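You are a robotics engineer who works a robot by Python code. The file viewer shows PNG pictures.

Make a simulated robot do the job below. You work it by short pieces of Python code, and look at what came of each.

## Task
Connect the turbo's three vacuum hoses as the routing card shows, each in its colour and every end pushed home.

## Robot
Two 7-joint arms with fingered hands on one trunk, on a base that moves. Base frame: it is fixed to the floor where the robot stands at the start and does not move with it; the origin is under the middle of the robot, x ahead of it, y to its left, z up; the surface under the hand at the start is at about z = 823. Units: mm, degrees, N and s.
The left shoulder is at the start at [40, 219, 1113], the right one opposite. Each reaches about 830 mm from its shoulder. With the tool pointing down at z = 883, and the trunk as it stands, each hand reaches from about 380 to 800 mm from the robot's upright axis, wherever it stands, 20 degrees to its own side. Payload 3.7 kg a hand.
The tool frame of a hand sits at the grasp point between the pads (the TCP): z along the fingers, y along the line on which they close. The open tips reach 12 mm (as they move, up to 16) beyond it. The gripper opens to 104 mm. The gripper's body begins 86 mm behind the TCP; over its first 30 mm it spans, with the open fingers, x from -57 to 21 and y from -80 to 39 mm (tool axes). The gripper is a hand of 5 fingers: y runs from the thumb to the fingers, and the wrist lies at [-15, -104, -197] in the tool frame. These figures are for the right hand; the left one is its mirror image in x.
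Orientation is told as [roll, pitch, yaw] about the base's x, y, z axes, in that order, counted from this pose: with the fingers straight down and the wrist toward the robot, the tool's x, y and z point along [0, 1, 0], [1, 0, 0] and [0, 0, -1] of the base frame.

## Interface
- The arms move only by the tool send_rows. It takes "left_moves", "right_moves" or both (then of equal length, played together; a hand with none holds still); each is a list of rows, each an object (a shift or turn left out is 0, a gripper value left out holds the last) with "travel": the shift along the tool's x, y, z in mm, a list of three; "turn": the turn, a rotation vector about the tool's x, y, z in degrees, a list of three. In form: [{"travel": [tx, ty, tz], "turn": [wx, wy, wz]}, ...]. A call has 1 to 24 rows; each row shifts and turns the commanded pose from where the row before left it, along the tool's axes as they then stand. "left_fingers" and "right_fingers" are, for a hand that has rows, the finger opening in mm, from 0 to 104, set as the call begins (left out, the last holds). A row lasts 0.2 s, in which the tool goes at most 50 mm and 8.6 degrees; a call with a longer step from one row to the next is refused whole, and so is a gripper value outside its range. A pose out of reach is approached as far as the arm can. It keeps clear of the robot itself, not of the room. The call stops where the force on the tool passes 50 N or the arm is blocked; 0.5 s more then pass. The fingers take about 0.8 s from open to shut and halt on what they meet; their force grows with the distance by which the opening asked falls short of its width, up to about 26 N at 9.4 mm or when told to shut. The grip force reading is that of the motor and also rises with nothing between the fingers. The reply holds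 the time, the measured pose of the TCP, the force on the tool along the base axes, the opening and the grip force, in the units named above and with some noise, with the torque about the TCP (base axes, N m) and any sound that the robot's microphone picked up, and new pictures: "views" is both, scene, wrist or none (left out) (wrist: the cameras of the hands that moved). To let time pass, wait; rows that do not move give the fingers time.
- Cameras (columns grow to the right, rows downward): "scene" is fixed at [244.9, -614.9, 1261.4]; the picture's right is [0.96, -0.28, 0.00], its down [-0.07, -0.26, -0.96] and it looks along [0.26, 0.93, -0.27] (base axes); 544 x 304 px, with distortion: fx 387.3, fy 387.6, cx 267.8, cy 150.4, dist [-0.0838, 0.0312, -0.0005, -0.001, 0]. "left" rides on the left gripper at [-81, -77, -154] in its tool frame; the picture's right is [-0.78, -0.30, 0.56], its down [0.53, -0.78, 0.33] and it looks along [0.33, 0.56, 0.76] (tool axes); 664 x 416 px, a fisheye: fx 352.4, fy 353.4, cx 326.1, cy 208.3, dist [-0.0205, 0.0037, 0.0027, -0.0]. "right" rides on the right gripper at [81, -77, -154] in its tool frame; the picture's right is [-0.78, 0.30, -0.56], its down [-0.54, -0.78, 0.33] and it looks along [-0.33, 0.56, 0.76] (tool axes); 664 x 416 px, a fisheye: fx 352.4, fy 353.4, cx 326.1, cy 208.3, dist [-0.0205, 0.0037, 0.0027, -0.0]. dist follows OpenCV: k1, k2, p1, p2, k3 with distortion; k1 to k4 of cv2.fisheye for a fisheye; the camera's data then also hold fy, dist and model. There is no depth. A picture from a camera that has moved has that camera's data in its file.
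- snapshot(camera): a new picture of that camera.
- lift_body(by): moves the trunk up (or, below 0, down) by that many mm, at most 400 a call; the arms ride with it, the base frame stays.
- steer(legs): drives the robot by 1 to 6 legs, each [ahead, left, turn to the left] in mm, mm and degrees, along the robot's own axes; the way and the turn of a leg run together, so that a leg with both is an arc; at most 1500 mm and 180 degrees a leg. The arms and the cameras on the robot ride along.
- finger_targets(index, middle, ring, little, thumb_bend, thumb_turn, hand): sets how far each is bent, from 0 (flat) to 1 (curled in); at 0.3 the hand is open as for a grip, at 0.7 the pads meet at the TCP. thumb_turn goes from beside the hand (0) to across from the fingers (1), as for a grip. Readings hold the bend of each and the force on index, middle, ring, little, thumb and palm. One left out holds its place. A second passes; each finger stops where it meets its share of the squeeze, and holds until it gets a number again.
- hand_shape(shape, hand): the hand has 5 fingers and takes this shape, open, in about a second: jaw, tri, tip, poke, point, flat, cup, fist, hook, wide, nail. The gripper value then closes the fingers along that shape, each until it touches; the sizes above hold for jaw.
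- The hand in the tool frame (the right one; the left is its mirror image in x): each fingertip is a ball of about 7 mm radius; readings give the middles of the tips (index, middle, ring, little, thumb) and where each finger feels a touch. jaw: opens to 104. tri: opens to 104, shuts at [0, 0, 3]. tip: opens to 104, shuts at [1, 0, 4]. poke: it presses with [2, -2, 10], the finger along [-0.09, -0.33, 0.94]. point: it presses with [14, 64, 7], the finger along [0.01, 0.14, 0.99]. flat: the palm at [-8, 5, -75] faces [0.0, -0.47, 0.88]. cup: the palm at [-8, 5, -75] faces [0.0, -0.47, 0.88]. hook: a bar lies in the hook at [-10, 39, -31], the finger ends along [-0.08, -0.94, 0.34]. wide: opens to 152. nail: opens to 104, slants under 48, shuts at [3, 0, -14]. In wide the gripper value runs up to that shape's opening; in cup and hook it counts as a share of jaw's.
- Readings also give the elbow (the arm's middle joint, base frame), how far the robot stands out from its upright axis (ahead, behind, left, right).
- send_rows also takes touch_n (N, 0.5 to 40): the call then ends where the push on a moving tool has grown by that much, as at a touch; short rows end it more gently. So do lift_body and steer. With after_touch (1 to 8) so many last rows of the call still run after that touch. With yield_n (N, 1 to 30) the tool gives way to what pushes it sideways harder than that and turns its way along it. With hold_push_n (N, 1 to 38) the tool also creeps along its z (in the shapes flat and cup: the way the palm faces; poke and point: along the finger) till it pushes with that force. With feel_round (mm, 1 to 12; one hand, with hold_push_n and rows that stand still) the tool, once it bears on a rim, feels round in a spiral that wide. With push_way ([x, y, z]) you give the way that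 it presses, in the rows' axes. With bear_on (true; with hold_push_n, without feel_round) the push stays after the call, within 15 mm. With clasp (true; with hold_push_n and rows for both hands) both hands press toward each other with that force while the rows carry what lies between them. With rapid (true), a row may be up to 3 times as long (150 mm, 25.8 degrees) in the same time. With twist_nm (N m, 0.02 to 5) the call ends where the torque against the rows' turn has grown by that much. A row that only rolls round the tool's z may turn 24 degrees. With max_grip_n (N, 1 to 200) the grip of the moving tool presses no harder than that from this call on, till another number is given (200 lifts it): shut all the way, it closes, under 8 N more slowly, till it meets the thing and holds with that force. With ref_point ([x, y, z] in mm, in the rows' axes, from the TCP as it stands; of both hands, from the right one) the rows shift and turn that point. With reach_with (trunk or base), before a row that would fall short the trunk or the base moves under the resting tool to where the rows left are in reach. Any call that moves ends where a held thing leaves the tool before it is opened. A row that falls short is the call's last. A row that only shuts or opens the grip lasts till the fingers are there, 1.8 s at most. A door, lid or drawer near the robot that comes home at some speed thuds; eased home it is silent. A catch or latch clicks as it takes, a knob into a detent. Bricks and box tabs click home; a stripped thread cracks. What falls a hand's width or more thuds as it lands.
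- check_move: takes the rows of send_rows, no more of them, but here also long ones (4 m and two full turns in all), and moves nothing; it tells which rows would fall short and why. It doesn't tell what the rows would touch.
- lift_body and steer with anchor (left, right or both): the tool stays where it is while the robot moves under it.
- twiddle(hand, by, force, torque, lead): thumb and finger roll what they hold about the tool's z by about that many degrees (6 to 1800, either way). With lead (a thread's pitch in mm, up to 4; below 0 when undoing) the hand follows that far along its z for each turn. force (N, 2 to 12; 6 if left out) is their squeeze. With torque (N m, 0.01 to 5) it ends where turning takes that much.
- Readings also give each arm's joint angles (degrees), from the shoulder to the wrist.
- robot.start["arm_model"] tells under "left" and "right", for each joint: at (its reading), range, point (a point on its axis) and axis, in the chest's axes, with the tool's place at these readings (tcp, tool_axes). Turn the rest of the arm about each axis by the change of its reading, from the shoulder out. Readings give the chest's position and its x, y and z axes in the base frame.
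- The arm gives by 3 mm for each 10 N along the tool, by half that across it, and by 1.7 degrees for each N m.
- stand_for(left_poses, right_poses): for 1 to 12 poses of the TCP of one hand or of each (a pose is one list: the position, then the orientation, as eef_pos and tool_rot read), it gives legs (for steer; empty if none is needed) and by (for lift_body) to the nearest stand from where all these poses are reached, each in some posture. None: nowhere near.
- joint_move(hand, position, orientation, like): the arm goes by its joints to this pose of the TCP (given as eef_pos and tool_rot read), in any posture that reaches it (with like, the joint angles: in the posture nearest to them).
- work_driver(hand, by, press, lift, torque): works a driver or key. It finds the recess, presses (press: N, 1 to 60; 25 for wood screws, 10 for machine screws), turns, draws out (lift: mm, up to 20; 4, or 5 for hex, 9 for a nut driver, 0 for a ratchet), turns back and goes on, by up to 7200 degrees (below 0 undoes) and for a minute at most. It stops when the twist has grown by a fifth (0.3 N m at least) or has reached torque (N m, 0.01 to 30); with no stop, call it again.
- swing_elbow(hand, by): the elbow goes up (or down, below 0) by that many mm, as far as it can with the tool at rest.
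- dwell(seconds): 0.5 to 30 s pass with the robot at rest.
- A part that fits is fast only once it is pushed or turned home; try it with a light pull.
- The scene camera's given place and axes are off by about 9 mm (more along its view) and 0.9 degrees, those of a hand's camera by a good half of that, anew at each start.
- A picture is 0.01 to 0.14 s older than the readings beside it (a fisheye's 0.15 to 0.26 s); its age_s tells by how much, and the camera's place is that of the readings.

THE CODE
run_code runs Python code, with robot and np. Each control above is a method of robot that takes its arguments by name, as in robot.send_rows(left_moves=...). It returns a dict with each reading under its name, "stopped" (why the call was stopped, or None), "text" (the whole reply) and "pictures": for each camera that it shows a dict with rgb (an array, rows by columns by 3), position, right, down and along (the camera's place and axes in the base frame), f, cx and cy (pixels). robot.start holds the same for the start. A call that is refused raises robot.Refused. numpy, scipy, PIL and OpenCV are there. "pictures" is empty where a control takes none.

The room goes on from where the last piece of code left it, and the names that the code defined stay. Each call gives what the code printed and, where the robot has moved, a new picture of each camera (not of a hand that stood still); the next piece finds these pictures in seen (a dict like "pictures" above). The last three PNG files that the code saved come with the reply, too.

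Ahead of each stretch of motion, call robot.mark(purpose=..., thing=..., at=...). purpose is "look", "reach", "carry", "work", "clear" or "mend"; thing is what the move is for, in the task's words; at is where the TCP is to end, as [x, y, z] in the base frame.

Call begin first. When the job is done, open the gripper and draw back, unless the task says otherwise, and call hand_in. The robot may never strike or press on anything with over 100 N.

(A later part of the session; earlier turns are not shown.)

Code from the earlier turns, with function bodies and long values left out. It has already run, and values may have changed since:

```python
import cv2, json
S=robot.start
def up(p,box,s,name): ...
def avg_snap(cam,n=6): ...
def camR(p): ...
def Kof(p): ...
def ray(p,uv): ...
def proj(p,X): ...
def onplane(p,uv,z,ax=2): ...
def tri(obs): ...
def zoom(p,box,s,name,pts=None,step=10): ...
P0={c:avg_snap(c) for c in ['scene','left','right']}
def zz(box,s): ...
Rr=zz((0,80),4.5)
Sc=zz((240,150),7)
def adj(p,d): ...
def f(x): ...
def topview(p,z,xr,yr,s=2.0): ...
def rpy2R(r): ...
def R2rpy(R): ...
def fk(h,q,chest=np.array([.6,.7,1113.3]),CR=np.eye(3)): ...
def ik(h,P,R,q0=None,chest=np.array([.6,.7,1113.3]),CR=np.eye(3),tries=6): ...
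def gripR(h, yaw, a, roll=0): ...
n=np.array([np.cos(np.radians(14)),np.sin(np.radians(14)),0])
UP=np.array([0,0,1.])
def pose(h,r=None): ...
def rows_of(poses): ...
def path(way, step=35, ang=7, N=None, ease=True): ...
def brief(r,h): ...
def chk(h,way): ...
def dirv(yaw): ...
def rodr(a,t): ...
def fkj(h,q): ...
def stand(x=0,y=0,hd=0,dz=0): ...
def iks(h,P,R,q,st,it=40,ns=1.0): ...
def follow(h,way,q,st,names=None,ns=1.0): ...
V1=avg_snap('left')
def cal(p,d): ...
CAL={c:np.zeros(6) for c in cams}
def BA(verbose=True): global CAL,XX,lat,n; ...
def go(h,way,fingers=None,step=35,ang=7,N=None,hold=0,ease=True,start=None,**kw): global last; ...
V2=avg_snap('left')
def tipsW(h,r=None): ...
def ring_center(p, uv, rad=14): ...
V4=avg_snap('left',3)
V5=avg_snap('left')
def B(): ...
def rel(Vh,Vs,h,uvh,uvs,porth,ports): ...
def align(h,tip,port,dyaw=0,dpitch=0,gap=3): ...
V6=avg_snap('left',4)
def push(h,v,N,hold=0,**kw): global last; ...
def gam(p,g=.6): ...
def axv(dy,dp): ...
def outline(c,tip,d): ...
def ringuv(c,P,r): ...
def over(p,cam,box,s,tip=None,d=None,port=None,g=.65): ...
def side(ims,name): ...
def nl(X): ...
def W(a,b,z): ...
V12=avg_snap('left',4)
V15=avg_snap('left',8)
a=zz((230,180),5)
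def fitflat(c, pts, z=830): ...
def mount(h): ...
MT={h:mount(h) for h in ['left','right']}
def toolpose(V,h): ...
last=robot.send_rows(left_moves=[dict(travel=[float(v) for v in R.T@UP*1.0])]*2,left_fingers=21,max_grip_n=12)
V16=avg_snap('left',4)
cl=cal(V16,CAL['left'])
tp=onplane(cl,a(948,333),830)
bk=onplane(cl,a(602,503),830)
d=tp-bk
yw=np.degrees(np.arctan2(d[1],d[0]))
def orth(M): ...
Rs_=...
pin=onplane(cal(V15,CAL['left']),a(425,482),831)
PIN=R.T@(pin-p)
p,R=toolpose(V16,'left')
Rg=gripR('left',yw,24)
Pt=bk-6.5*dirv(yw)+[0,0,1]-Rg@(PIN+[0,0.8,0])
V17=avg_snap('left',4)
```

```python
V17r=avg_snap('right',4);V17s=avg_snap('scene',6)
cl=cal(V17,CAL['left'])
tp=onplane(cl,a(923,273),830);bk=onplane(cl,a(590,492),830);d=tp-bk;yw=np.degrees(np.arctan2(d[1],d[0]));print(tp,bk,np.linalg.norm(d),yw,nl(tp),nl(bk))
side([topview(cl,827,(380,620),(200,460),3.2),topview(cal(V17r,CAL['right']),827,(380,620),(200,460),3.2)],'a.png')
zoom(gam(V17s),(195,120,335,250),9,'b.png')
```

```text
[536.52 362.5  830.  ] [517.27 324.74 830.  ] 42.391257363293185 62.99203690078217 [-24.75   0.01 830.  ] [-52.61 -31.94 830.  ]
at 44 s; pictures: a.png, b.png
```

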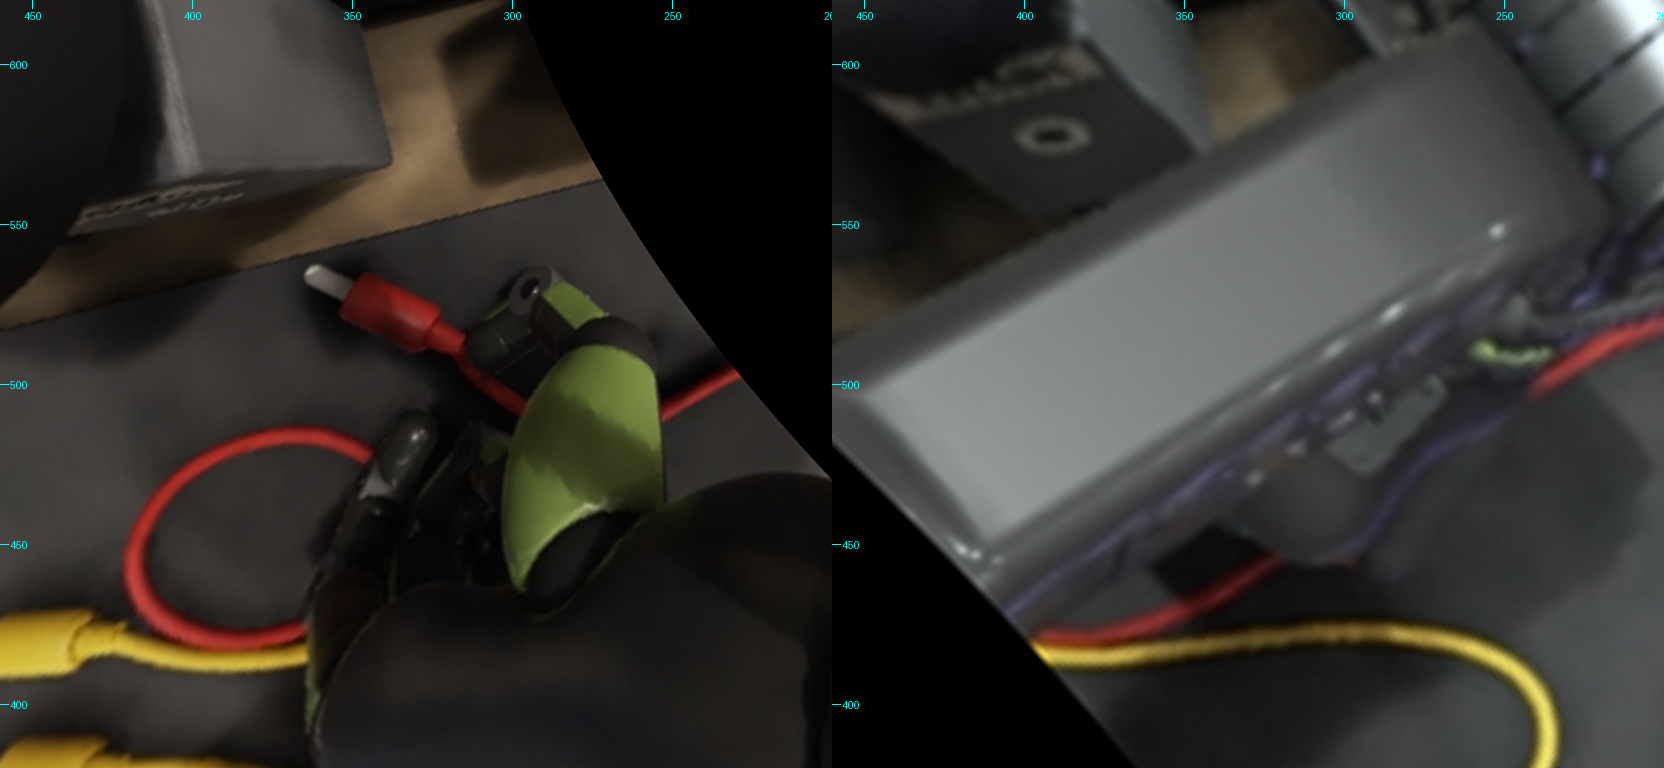

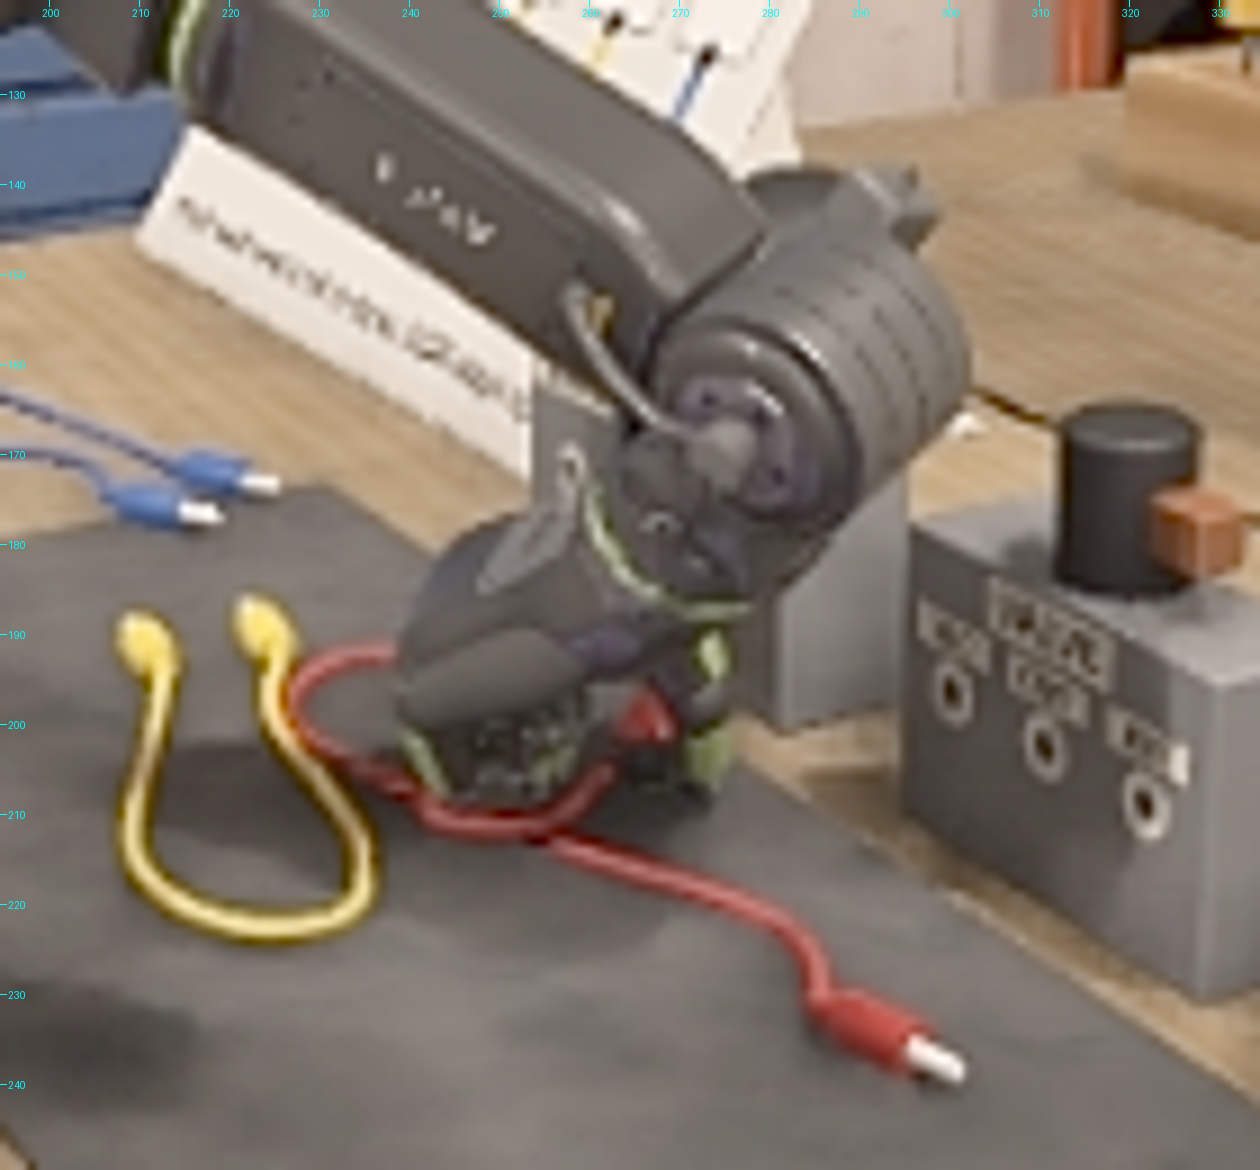

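```python
PINT=np.array([-0.3,0,3.0])
Cc=bk-6.5*dirv(yw)
Rg=gripR('left',yw,25);Pt=Cc+[0,0,1.5]-Rg@PINT
p,R=pose('left')
way=[(p+[0,0,20]+2*R[:,1]*-1,R),(Pt+[0,0,42]-8*n,gripR('left',56,25))]
chk('left',way+[(Pt+[0,0,15],Rg),(Pt,Rg)])
for Q in [Pt]:
    print('cam',nl(Q+Rg@MT['left'][0]),'wrist',nl(Q+Rg@[15,-104,-197]),'thumb open',nl(way[1][0]+way[1][1]@[0,-68,2]))
print(iks('left',Pt,Rg,last['left_joint angles'],stand())[:3])
```

```text
every row is in reach
left fingertips at the last pose, as now bent (base frame): [[495.0, 322.0, 845.0], [504.0, 291.0, 871.0], [498.0, 273.0, 872.0], [493.0, 261.0, 873.0], [527.0, 305.0, 847.0]]
cam [   5.62  -82.33 1007.9 ] wrist [ -43.16 -179.35 1006.3 ] thumb open [-19.83 -88.03 874.28]
(array([  94.09,   23.72, -121.35,   65.69,  -86.7 ,  106.43,   19.69]), np.float64(3.668554645868468e-11), np.float64(8.568486727938847))
at 44 s; pictures: scene
```

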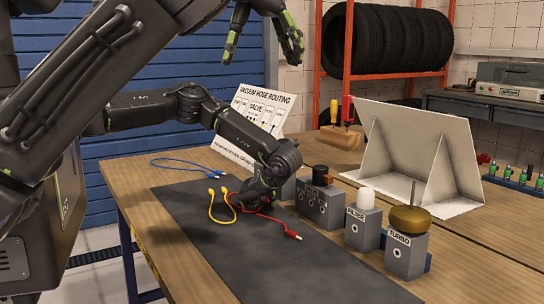

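```python
robot.mark(purpose="mend",thing="red hose, regrip at the collar",at=[float(v) for v in Pt])
go('left',way,step=16,ang=4)
last=robot.hand_shape(shape='tip',hand='left')
go('left',[(Pt+[0,0,20],Rg)],fingers=26,N=5,hold=2)
V18=avg_snap('left',6);zoom(gam(V18),(250,180,450,380),5,'a.png',step=20);print(last['left_fingertips'])
```

```text
t 45.3 stopped None | pos [506.2, 316.2, 874.8] rot [-25.0, 0.0, 146.0] F [0.3, -0.2, -0.5] M [0.02, 0.01, -0.03] w 20.5 g 0.0
   q [102.1, 27.4, -122.1, 77.6, -86.9, 108.5, 18.7] elbow [324.1, 349.2, 1153.7] ff [0.1, 0.0, 0.0, 0.1, 0.1, 0.1] tips [-2.0, 18.1, -12.8] [-2.8, -18.0, -15.6]
    left joints allow a turn about the tool's z of [190.0, -160.0]
t 48.3 stopped None | pos [513.7, 316.7, 854.0] rot [-24.6, 0.1, 153.2] F [-0.4, -0.7, 0.0] M [0.02, 0.0, 0.0] w 27.5 g 0.1
   q [98.0, 24.7, -121.5, 68.5, -84.7, 108.5, 20.2] elbow [334.0, 336.7, 1137.8] ff [0.0, 0.0, 0.1, 0.1, 0.0, 0.0] tips [-0.9, 17.1, 3.6] [-0.4, -19.5, 1.7]
    left_mean force [0.33, -0.09, 0.04]
    right_mean force [-0.13, -0.06, 0.21]
    left joints allow a turn about the tool's z of [200.0, -150.0]
[[-0.9, 17.1, 3.6], [8.9, -3.9, -47.5], [25.7, -7.3, -55.6], [36.7, -7.6, -62.6], [-0.4, -19.5, 1.7]]
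at 48 s; pictures: scene, left, a.png
```

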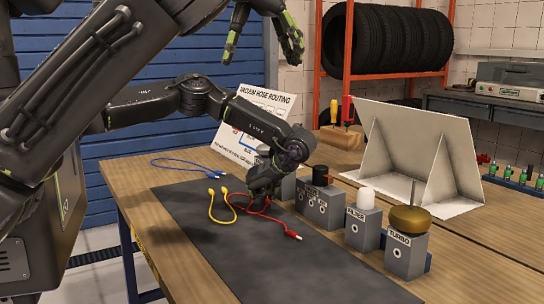

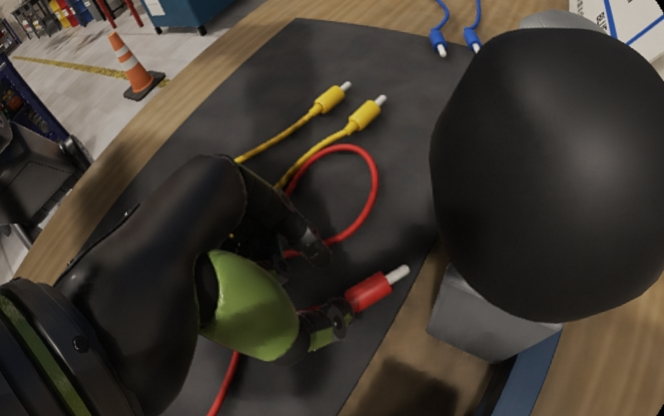

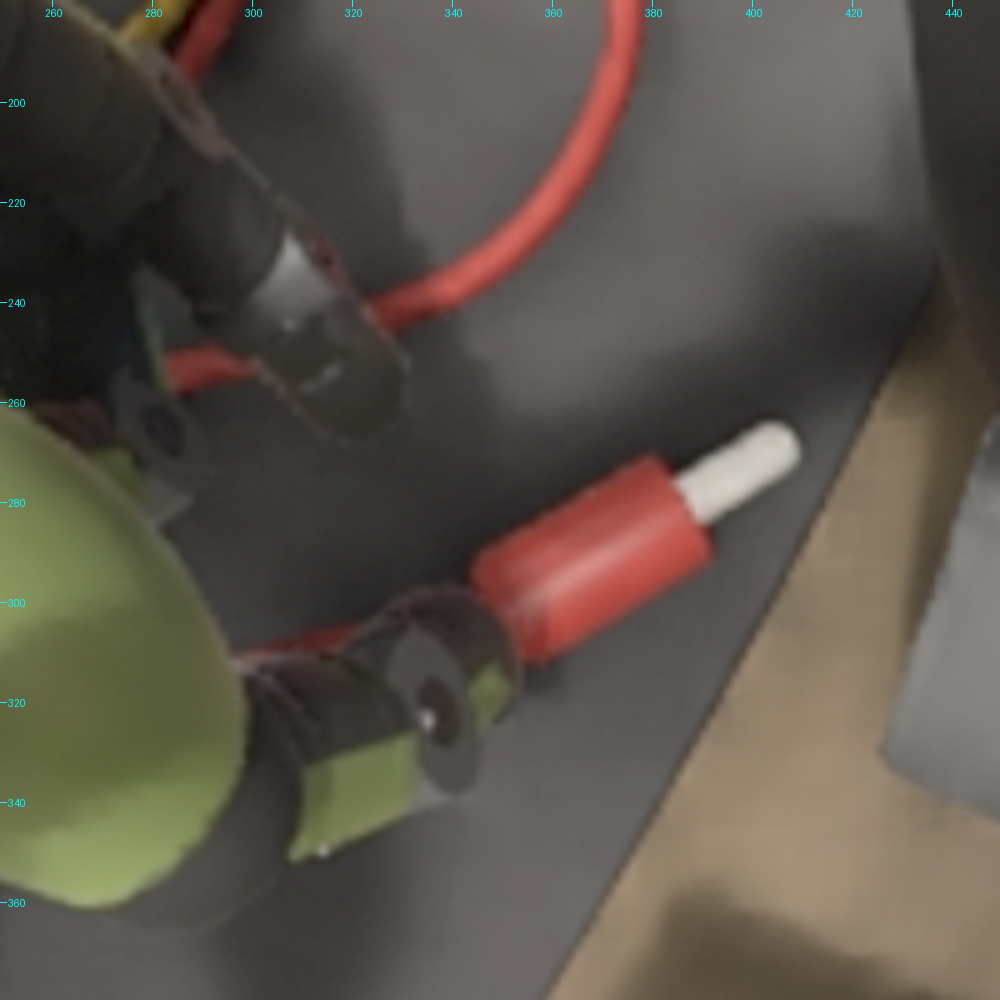

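```python
a=zz((250,180),5);cl=cal(V18,CAL['left']);p,R=toolpose(V18,'left')
tp=onplane(cl,a(793,438),830);bk=onplane(cl,a(500,618),830);d=tp-bk;yw=np.degrees(np.arctan2(d[1],d[0]));print(tp,bk,np.linalg.norm(d),yw,nl(tp),nl(bk))
PARTS=[(0,-1.5,1.8,3.3),(-1.5,-16,3.3,3.3),(-16,-42,7.2,7.2),(-42,-53.5,4.3,3.4)]
print(proj(cl,p+R@PINT),proj(cl,[p+R@(PINT+[0,20,0]),p+R@(PINT+[0,-20,0])]),a(352,385),a(452,655))
im=over(V18,'left',(290,220,430,340),8,tp,d/np.linalg.norm(d));im.save('a.png')
```

```text
[533.72 361.18 830.  ] [522.28 320.5  830.  ] 42.2642962568646 74.28919505143236 [-27.78  -0.59 830.  ] [-48.78 -37.27 830.  ]
[327.86 280.77] [[317.77 250.72]
 [338.88 313.16]] (319.9, 256.5) (339.9, 310.5)
at 48 s; pictures: a.png
```

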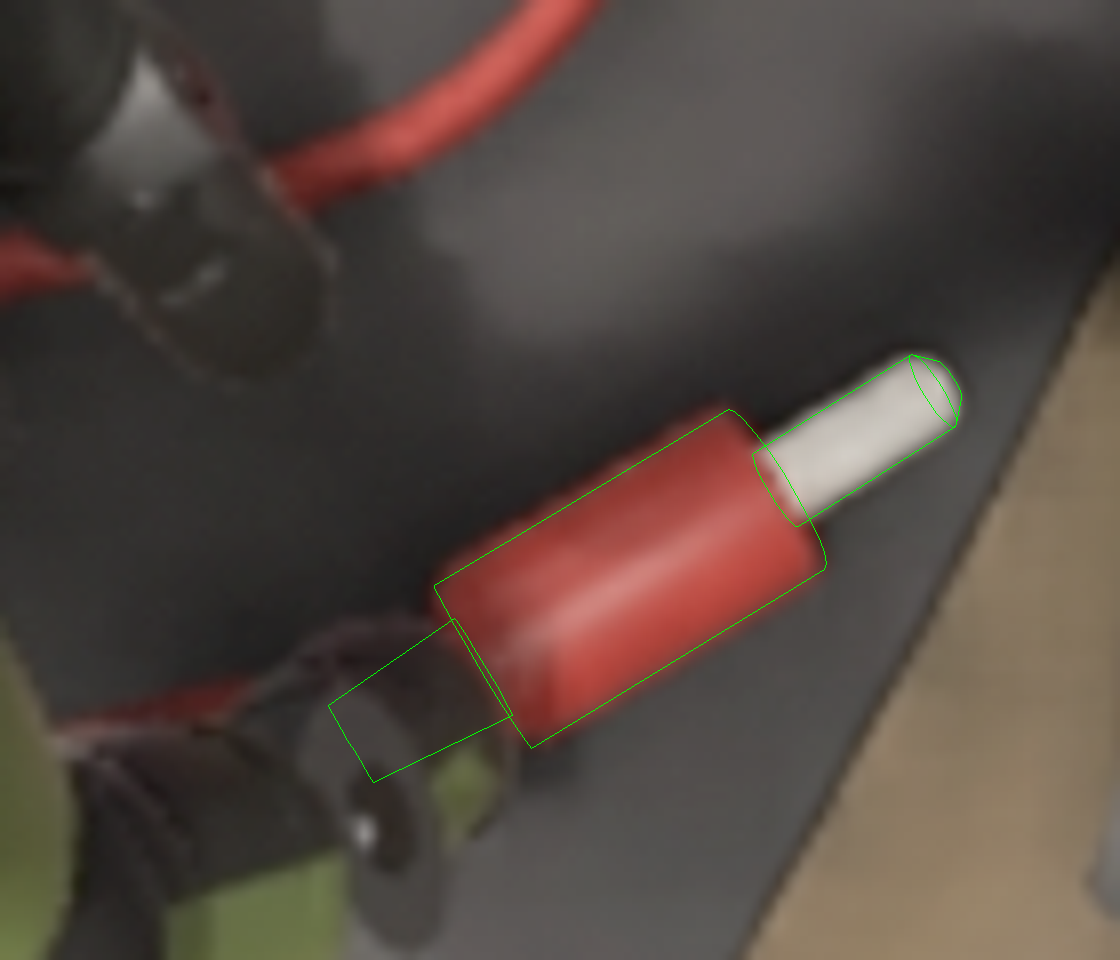

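```python
PINT=np.array([-0.7,-0.8,3.2])
Cc=bk-6.8*dirv(yw-4);Rg=gripR('left',65,25,-2);Pt=Cc+[0,0,1.5]-Rg@PINT;print(Pt-p,'wrist',nl(Pt+Rg@[15,-104,-197]))
go('left',[(Pt+[0,0,12],Rg),(Pt+[0,0,-3],Rg)],start=(p,R),step=3.2,ang=2,touch_n=2.5)
V19=avg_snap('left',4);zoom(gam(V19),(250,200,430,360),6,'a.png',step=20)
```

```text
[  8.02  -4.74 -20.99] wrist [ -39.55 -180.82 1009.8 ]
t 50.8 stopped stopped in row 10 (left hand): the force on the tool changed by as much as was asked; the commanded pose now lies on the row's line, as far along as the tool got | pos [520.3, 312.3, 835.4] rot [-25.2, 2.0, 154.8] F [0.7, 0.5, 0.5] M [0.02, -0.01, 0.0] w 27.3 g 0.0
   q [95.6, 23.2, -121.2, 65.5, -85.2, 106.3, 21.6] elbow [334.6, 327.0, 1124.8] ff [0.7, 0.0, 0.1, 0.0, 0.0, 0.0] tips [-0.1, 19.8, 4.7] [-0.1, -20.9, 2.4]
    left_touch [[5.1, 21.0, 10.7], None, None, None, None]
    left joints allow a turn about the tool's z of [200.0, -150.0]
    stopped in row 10 (left hand) the force on the tool changed by as much as was asked; the commanded pose now lies on the row's line, as far along as the tool got
at 51 s; pictures: scene, left, a.png
```

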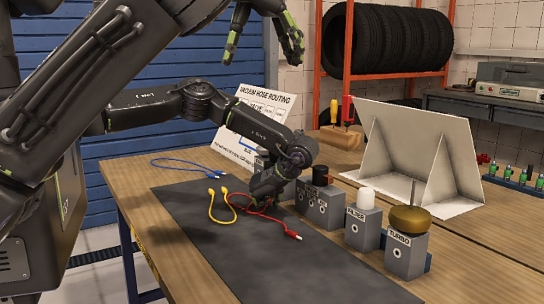

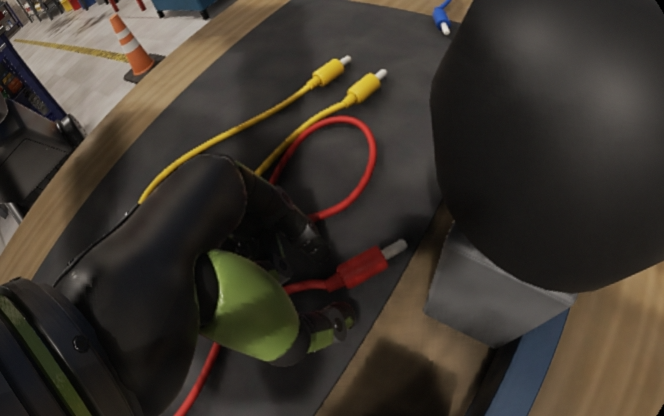

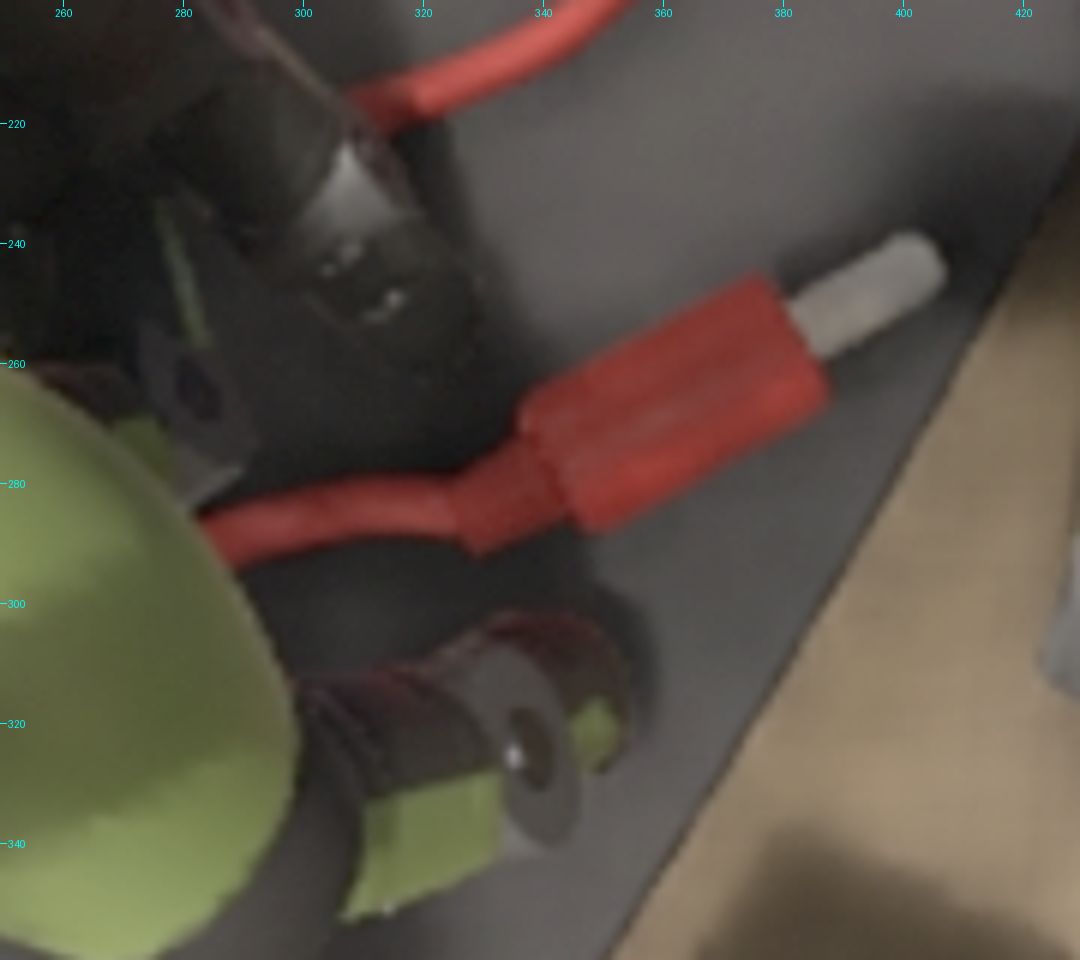

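```python
p,R=pose('left');dd=dirv(66)
rows=[dict(travel=[float(v) for v in R.T@(1.2*dd)],turn=[float(v) for v in R.T@(2.5*dd)])]+[dict(travel=[0,0,0])]*5
last=robot.send_rows(left_moves=rows,left_fingers=0,max_grip_n=14,hold_push_n=3,push_way=[float(v) for v in R.T@-UP]);brief(last,'left')
V20=avg_snap('left',6);zoom(gam(V20),(250,200,430,360),6,'a.png',step=20)
```

```text
t 52.5 stopped None | pos [520.7, 312.8, 835.7] rot [-25.2, -0.4, 154.7] F [0.3, -0.3, 2.4] M [-0.03, 0.0, -0.02] w 0.1 g 5.3
   q [94.8, 21.6, -121.6, 62.3, -84.9, 108.0, 19.4] elbow [338.8, 319.5, 1122.5] ff [9.0, 0.0, 0.0, 0.0, 9.5, 0.0] tips [-0.5, 7.1, 3.3] [-0.8, -9.7, 2.9]
    left_mean force [0.21, -0.41, 1.89]
    left_touch [[-0.5, 3.9, 5.7], None, None, None, [-0.5, -3.9, 7.1]]
    right_mean force [0.35, 0.19, 0.2]
    left joints allow a turn about the tool's z of [200.0, -150.0]
at 53 s; pictures: scene, left, a.png
```

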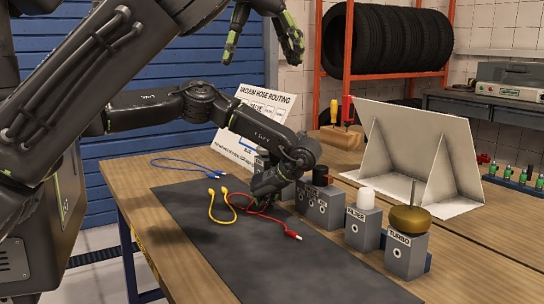

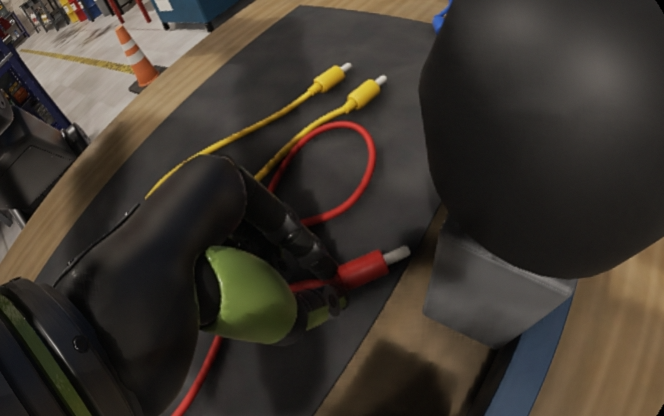

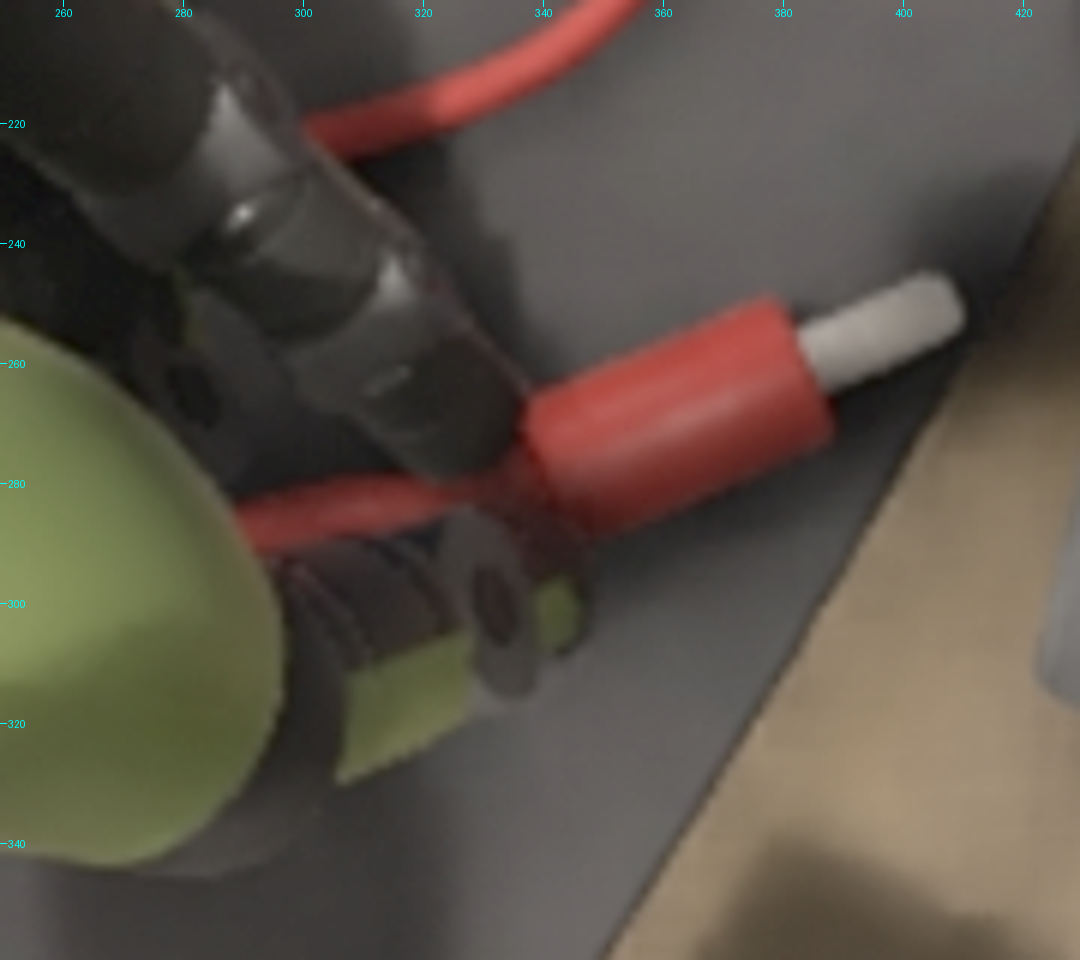

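```python
p,R=toolpose(V20,'left');pc=p+R@PINT;print(nl(pc))
Rn=gripR('left',24,25);tgt=W(-74,-36,pc[2]+0.5)
robot.mark(purpose="mend",thing="red hose, lay the end square for a deeper grip",at=[float(v) for v in tgt])
mid=(pc+tgt)/2+[0,0,2]
Rm=gripR('left',45,25)
go('left',[(mid-Rm@PINT,Rm),(tgt-Rn@PINT,Rn)],start=(p,R),step=8,ang=6)
V21=avg_snap('left',3);zoom(gam(V21),(250,200,430,360),6,'a.png',step=20)
```

```text
[-51.26 -43.28 833.66]
t 54.7 stopped None | pos [496.4, 315.4, 837.1] rot [-25.0, 0.1, 114.1] F [1.0, 0.3, 0.2] M [0.02, 0.01, 0.01] w 0.1 g 4.8
   q [104.0, 34.9, -128.0, 100.4, -106.7, 96.1, 7.9] elbow [305.9, 387.2, 1163.5] ff [5.7, 0.0, 0.0, 0.0, 5.4, 0.0] tips [-2.1, 7.1, 4.7] [-0.6, -9.8, 3.6]
    left_touch [[-1.4, 2.8, 6.8], None, None, None, [-0.4, -3.5, 6.4]]
    left joints allow a turn about the tool's z of [80.0, -190.0]
at 55 s; pictures: scene, left, a.png
```

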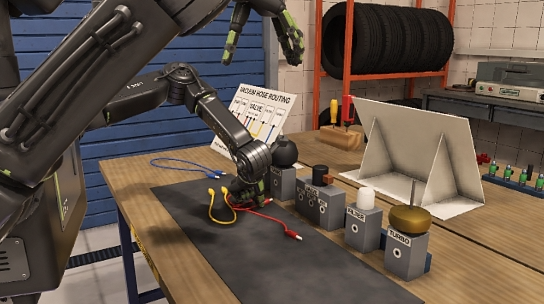

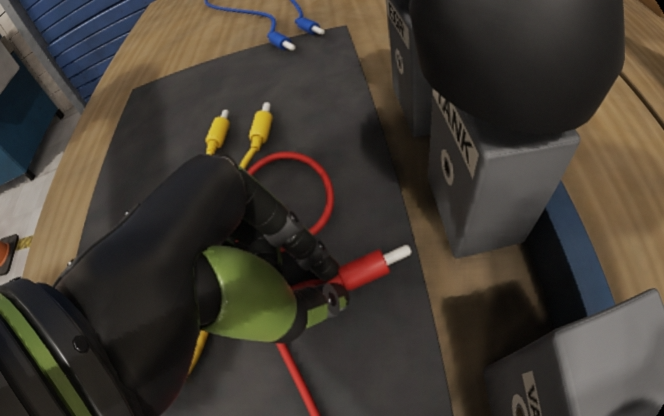

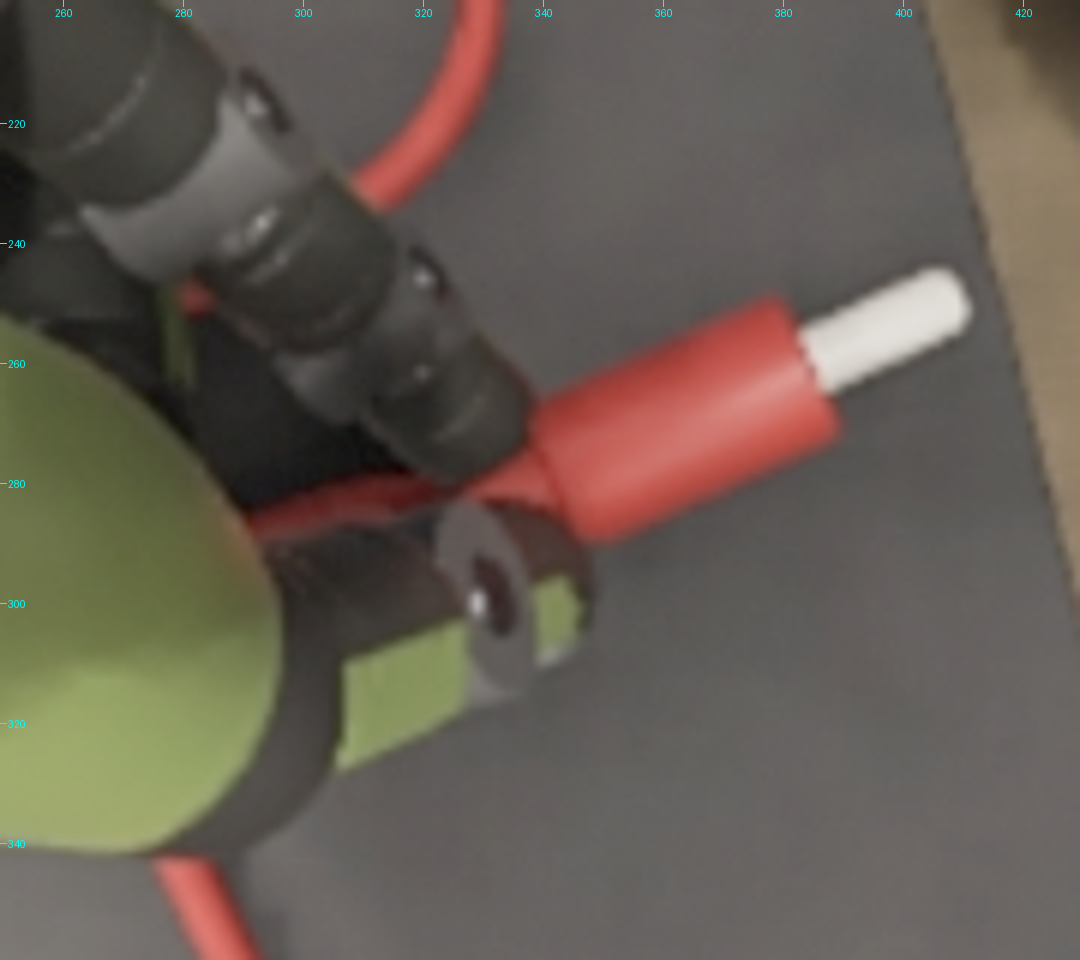

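```python
p,R=pose('left')
last=robot.send_rows(left_moves=[dict(travel=[float(v) for v in R.T@UP*-1]),dict(travel=[0,0,0])]+[dict(travel=[float(v) for v in R.T@UP*s]) for s in (3,10,10,4)],left_fingers=20)
last=robot.hand_shape(shape='nail',hand='left')
p,R=pose('left');Rg=gripR('left',28,19)
go('left',[(tgt*[1,1,0]+[0,0,856]-Rg@PIN,Rg)],fingers=23,N=5,hold=1)
V22=avg_snap('left',6);zoom(gam(V22),(250,200,430,360),6,'a.png',step=20)
```

```text
t 59.8 stopped None | pos [498.8, 317.7, 843.9] rot [-19.3, 0.0, 118.0] F [-0.1, 0.2, 0.1] M [0.02, 0.01, 0.03] w 26.8 g 5.7
   q [103.7, 34.4, -125.6, 94.2, -100.1, 97.9, 1.9] elbow [305.6, 384.0, 1159.6] ff [0.1, 0.1, 0.0, 0.0, 0.1, 0.0] tips [-1.8, 19.3, -13.7] [-1.9, -21.4, -14.2]
    left joints allow a turn about the tool's z of [150.0, -190.0]
at 60 s; pictures: scene, left, a.png
```

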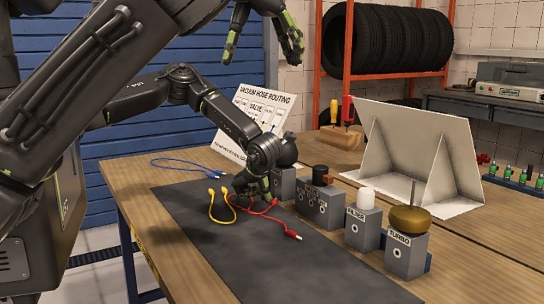

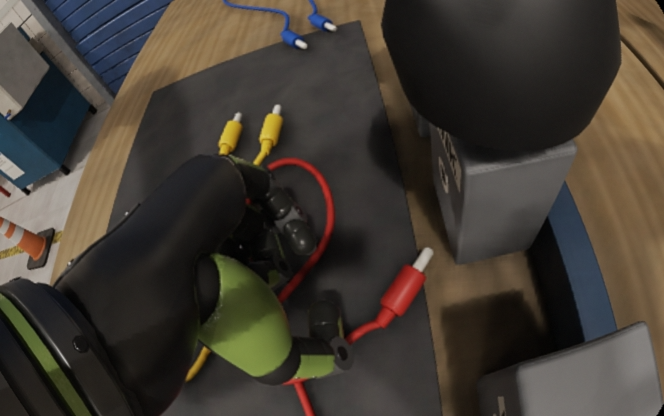

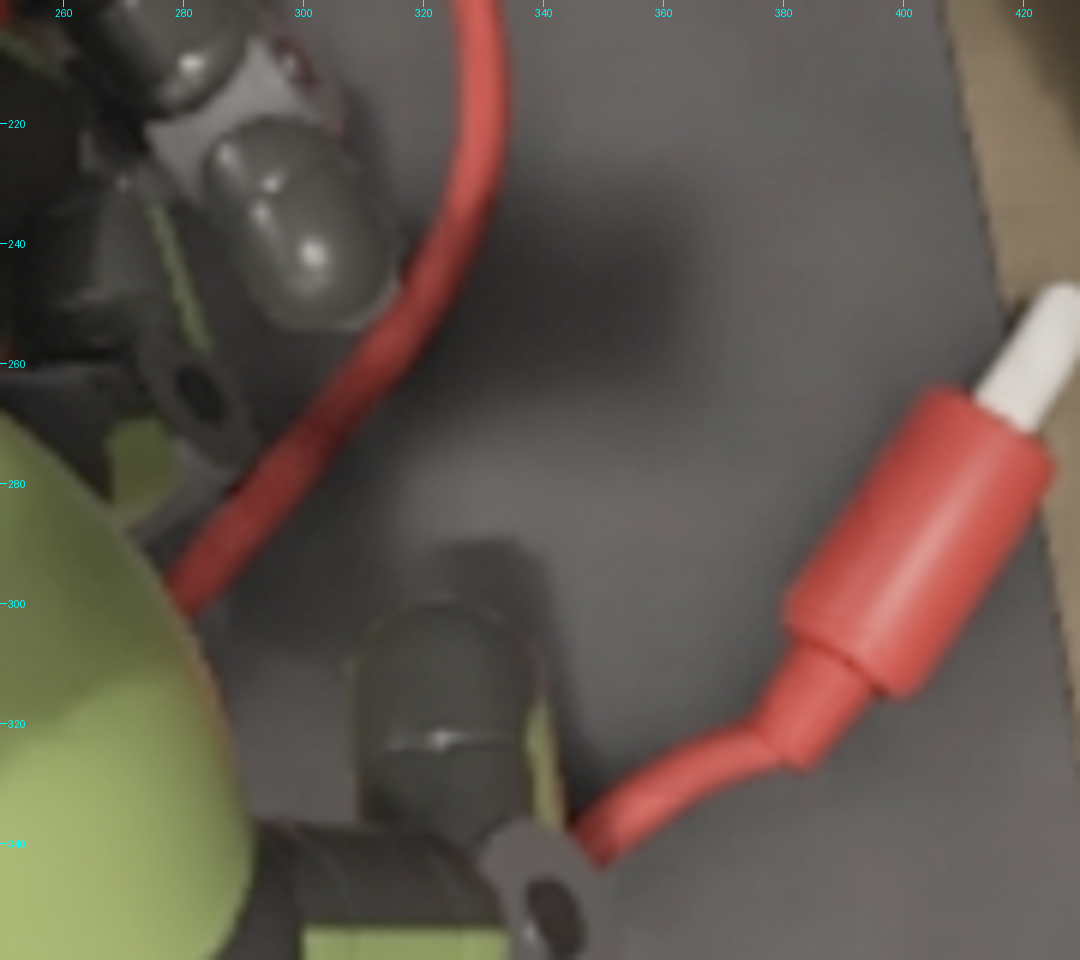

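```python
a=zz((330,230),7);zoom(gam(V22),(330,230,460,350),7,'b.png',step=20)
cl=cal(V22,CAL['left']);p,R=toolpose(V22,'left')
def fitplug(V,h,tp,yw,col='red',z=830.2,free=False,pitch=0,box=None):
    # refine a plug's pose from colour edges along its outline
    c=cal(V,CAL[h]);im=cv2.GaussianBlur(V['rgb'].astype(np.float32),(0,0),.5)
    from scipy.ndimage import map_coordinates as mc
    r_,g_,b_=im[...,0],im[...,1],im[...,2];s=r_+g_+b_+30
    F={'red':(r_-g_)/s,'yellow':((r_+g_)/2-b_)/s,'blue':(b_-r_)/s}[col]
    def model(x):
        d=rodr(UP,np.radians(x[2]))@np.array([np.cos(np.radians(pitch)),0,np.sin(np.radians(pitch))]);return np.array([x[0],x[1],z]),d
    def score(x):
        t,d=model(x);v=t-30*d-c['position'];e=np.cross(d,v);e/=np.linalg.norm(e);u=np.cross(e,d);u*=-np.sign(u@v)
        ss=np.linspace(-18,-40,12)[:,None];sc=0
        def val(P): uv=proj(c,P);return mc(F,[uv[:,1],uv[:,0]],order=1)
        for sg in(1,-1):
            sc+=np.mean(val(t+ss*d+sg*6.6*e)-val(t+ss*d+sg*8.2*e))
            q=np.linspace(4.8,6.3,4)[:,None]
            sc+=.5*np.mean(val(t-16.8*d+sg*q*e)-val(t-15.0*d+sg*q*e))+.5*np.mean(val(t-41.2*d+sg*q*e)-val(t-43.0*d+sg*q*e))
        return -sc
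    from scipy.optimize import minimize
    x0=np.array([tp[0],tp[1],yw]);r=minimize(score,x0,method='Nelder-Mead',options=dict(initial_simplex=x0+np.r_[[[0,0,0]],np.diag([1,1,2.])],xatol=.02,fatol=1e-5))
    t,d=model(r.x);return t,d,r.x[2]
b=zz((250,200),6)
tp=onplane(cl,b(1078,288),830.2);bk=onplane(cl,b(845,660),830.2);d=tp-bk;yw=np.degrees(np.arctan2(d[1],d[0]));print(tp,yw)
tp,d,yw=fitplug(V22,'left',tp,yw);print(tp,yw,nl(tp),nl(tp-42*d))
over(V22,'left',(330,230,460,350),7,tp,d).save('a.png')
sol_,res=tri([(cal(V2,CAL['left']),np.array([217.,45])),(cal(P0['scene'],CAL['scene']),np.array(Sc(563,120))),(cal(P0['right'],CAL['right']),np.array(Rr(740,180)))]);print('solenoid top',nl(sol_),res)
def clear(Pt,Rg,h='left'):
    sx=1 if h=='left' else -1
    A=Pt+np.array([[15*sx,-104+.6*t,-197+.8*t] for t in range(-55,90,5)])@Rg.T
    dxy=np.maximum(np.linalg.norm((A-sol_)[:,:2],axis=1)-18,0);dz=np.maximum(A[:,2]-sol_[2],0)
    return np.hypot(dxy,dz).min()-31
for y_,pt in [(68,19),(62,22),(58,24),(62,26),(66,26)]:
    Rg=gripR('left',y_,pt);print(y_,pt,clear(tp-48*d-Rg@PIN,Rg))
```

```text
[552.59 346.59 830.2 ] 63.581294267334414
[553.06 345.86 830.2 ] 62.09563164187166 [-12.76 -20.16 830.2 ] [-40.85 -51.38 830.2 ]
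solenoid top [  24.31 -170.56  959.89] [array([-1.9, -0.7]), array([-0.1,  0.3]), array([ 0.6, -0. ])]
68 19 -2.0724686515917377
62 22 10.37389360986819
58 24 20.956683059930917
62 26 15.717790658062114
66 26 7.308262956631474
at 60 s; pictures: b.png, a.png
```

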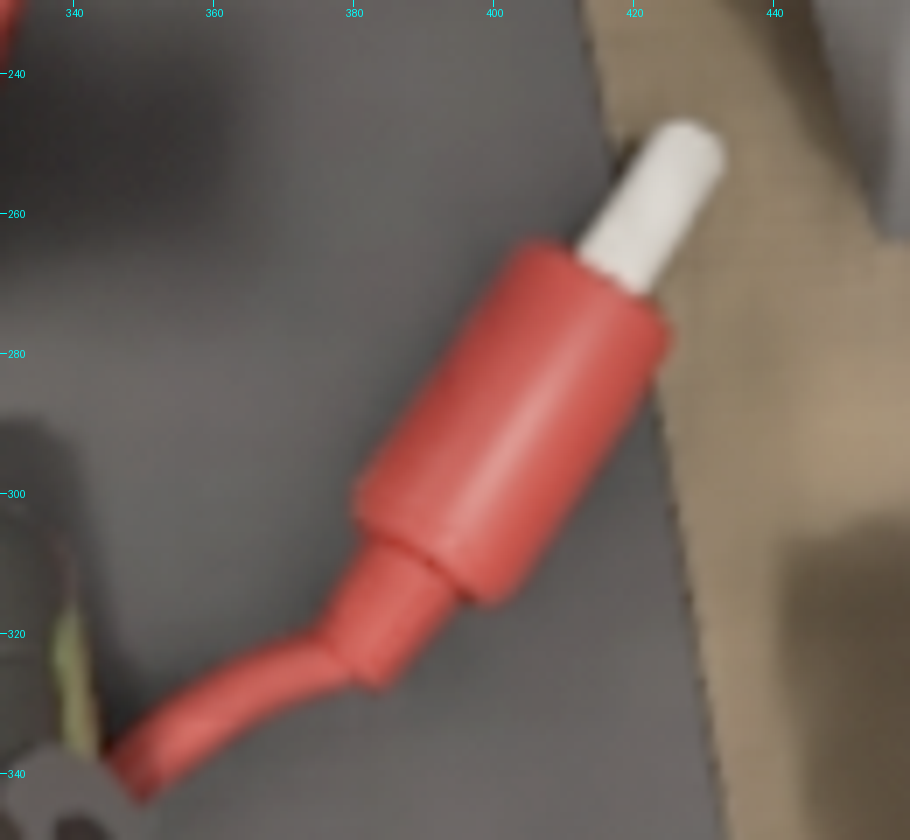

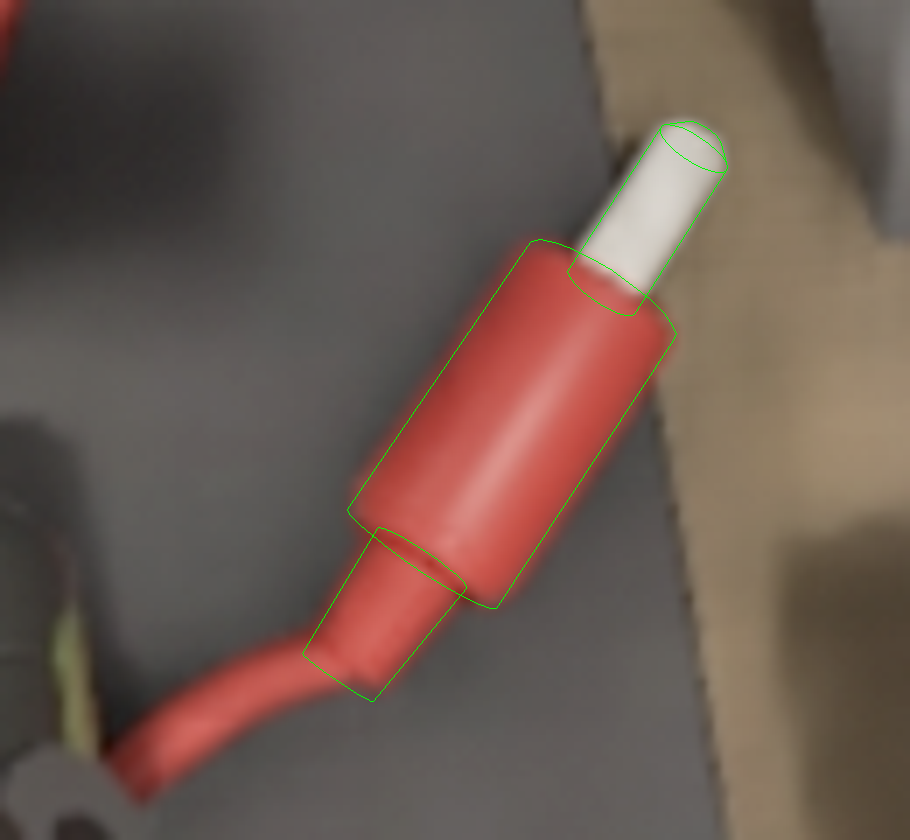

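```python
def ontool(V,h,uv,x=-2.7):
    p,R=toolpose(V,h);c=cal(V,CAL[h]);o=R.T@(c['position']-p);dd=R.T@ray(c,uv);return o+dd*(x-o[0])/dd[0]
pts={k:ontool(V22,'left',uv) for k,uv in dict(ipout=(347,368),ipout2=(335,374),mcp=(295,384),tip=(323,300),itip=(306,255)).items()};print(pts)
Rg=gripR('left',58,23);Pt=tp-48.3*d-Rg@PIN
for k,v in pts.items(): print(k,nl(Pt+Rg@v))
zoom(gam(V22),(250,270,400,400),7,'a.png',step=20)
```

```text
{'ipout': array([ -2.7 , -51.84, -11.58]), 'ipout2': array([ -2.7 , -54.3 , -23.26]), 'mcp': array([ -2.7 , -57.22, -52.11]), 'tip': array([ -2.7 , -15.49, -12.81]), 'itip': array([ -2.7 ,  10.54, -15.39])}
ipout [ -9.92 -91.55 827.98]
ipout2 [-11.5  -96.48 838.72]
mcp [ -17.6  -106.41  865.29]
tip [-35.48 -65.7  829.11]
itip [-54.26 -47.65 831.48]
at 60 s; pictures: a.png
```

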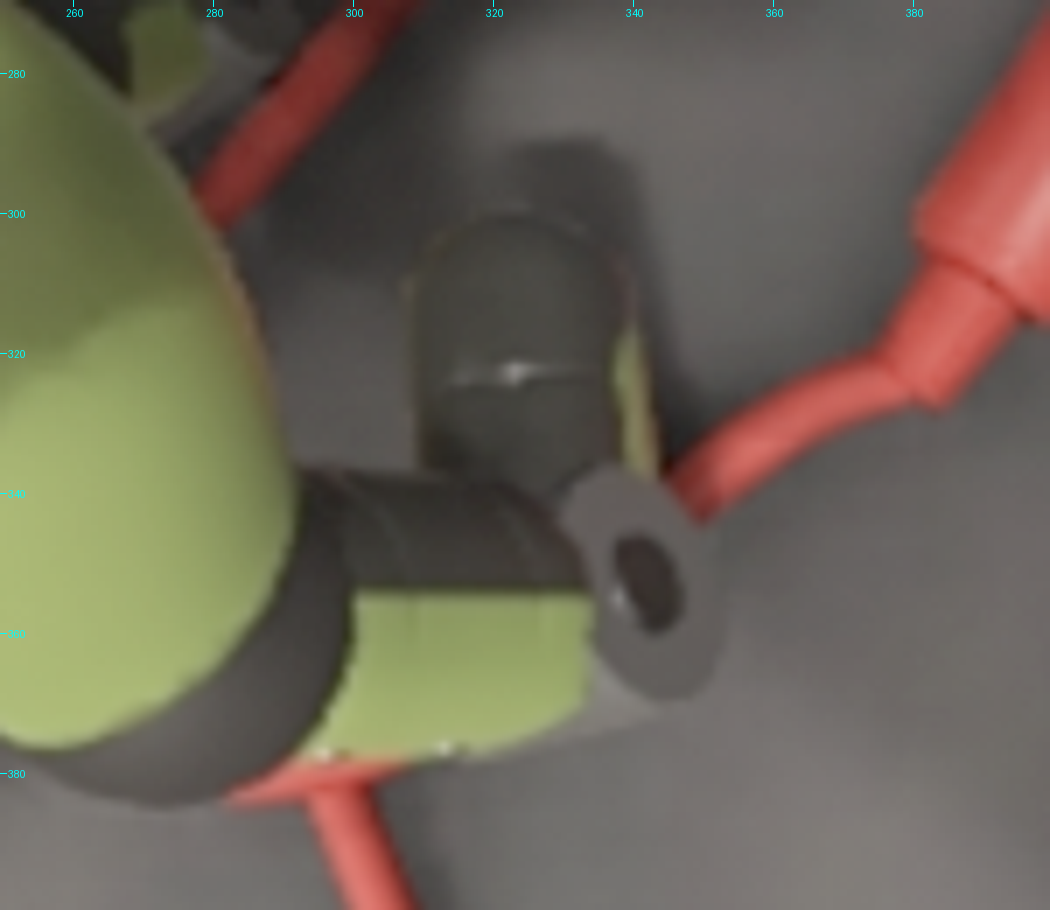

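```python
p,R=toolpose(V22,'left')
Rg=gripR('left',59,23);Pt=tp-48.3*d+[0,0,.5]-Rg@PIN
robot.mark(purpose="mend",thing="red hose, deeper grip at the collar",at=[float(v) for v in Pt])
go('left',[(Pt+[0,0,17],Rg)],start=(p,R),fingers=21,step=10,ang=6,hold=1)
V23=avg_snap('left',5);cl=cal(V23,CAL['left'])
tp2,d2,yw2=fitplug(V23,'left',tp,yw);print(tp2-tp,yw2)
p,R=toolpose(V23,'left');print('pinch over',nl(p+R@PIN),nl(tp2-48.3*d2))
over(V23,'left',(280,220,440,360),7,tp2,d2).save('a.png')
```

```text
t 61.5 stopped None | pos [532.0, 306.8, 832.5] rot [-22.9, -0.2, 149.2] F [0.0, 0.5, 0.4] M [-0.02, 0.01, -0.02] w 20.9 g 0.1
   q [94.5, 21.1, -120.9, 61.9, -87.0, 106.6, 13.8] elbow [342.6, 320.3, 1120.3] ff [0.0, 0.1, 0.0, 0.0, 0.0, 0.1] tips [-2.9, 18.6, -13.7] [-3.7, -17.1, -14.4]
    left joints allow a turn about the tool's z of [190.0, -160.0]
[-0.42 -1.45  0.  ] 61.79769493431603
pinch over [-45.67 -55.54 847.3 ] [-46.01 -57.2  830.2 ]
at 62 s; pictures: scene, left, a.png
```

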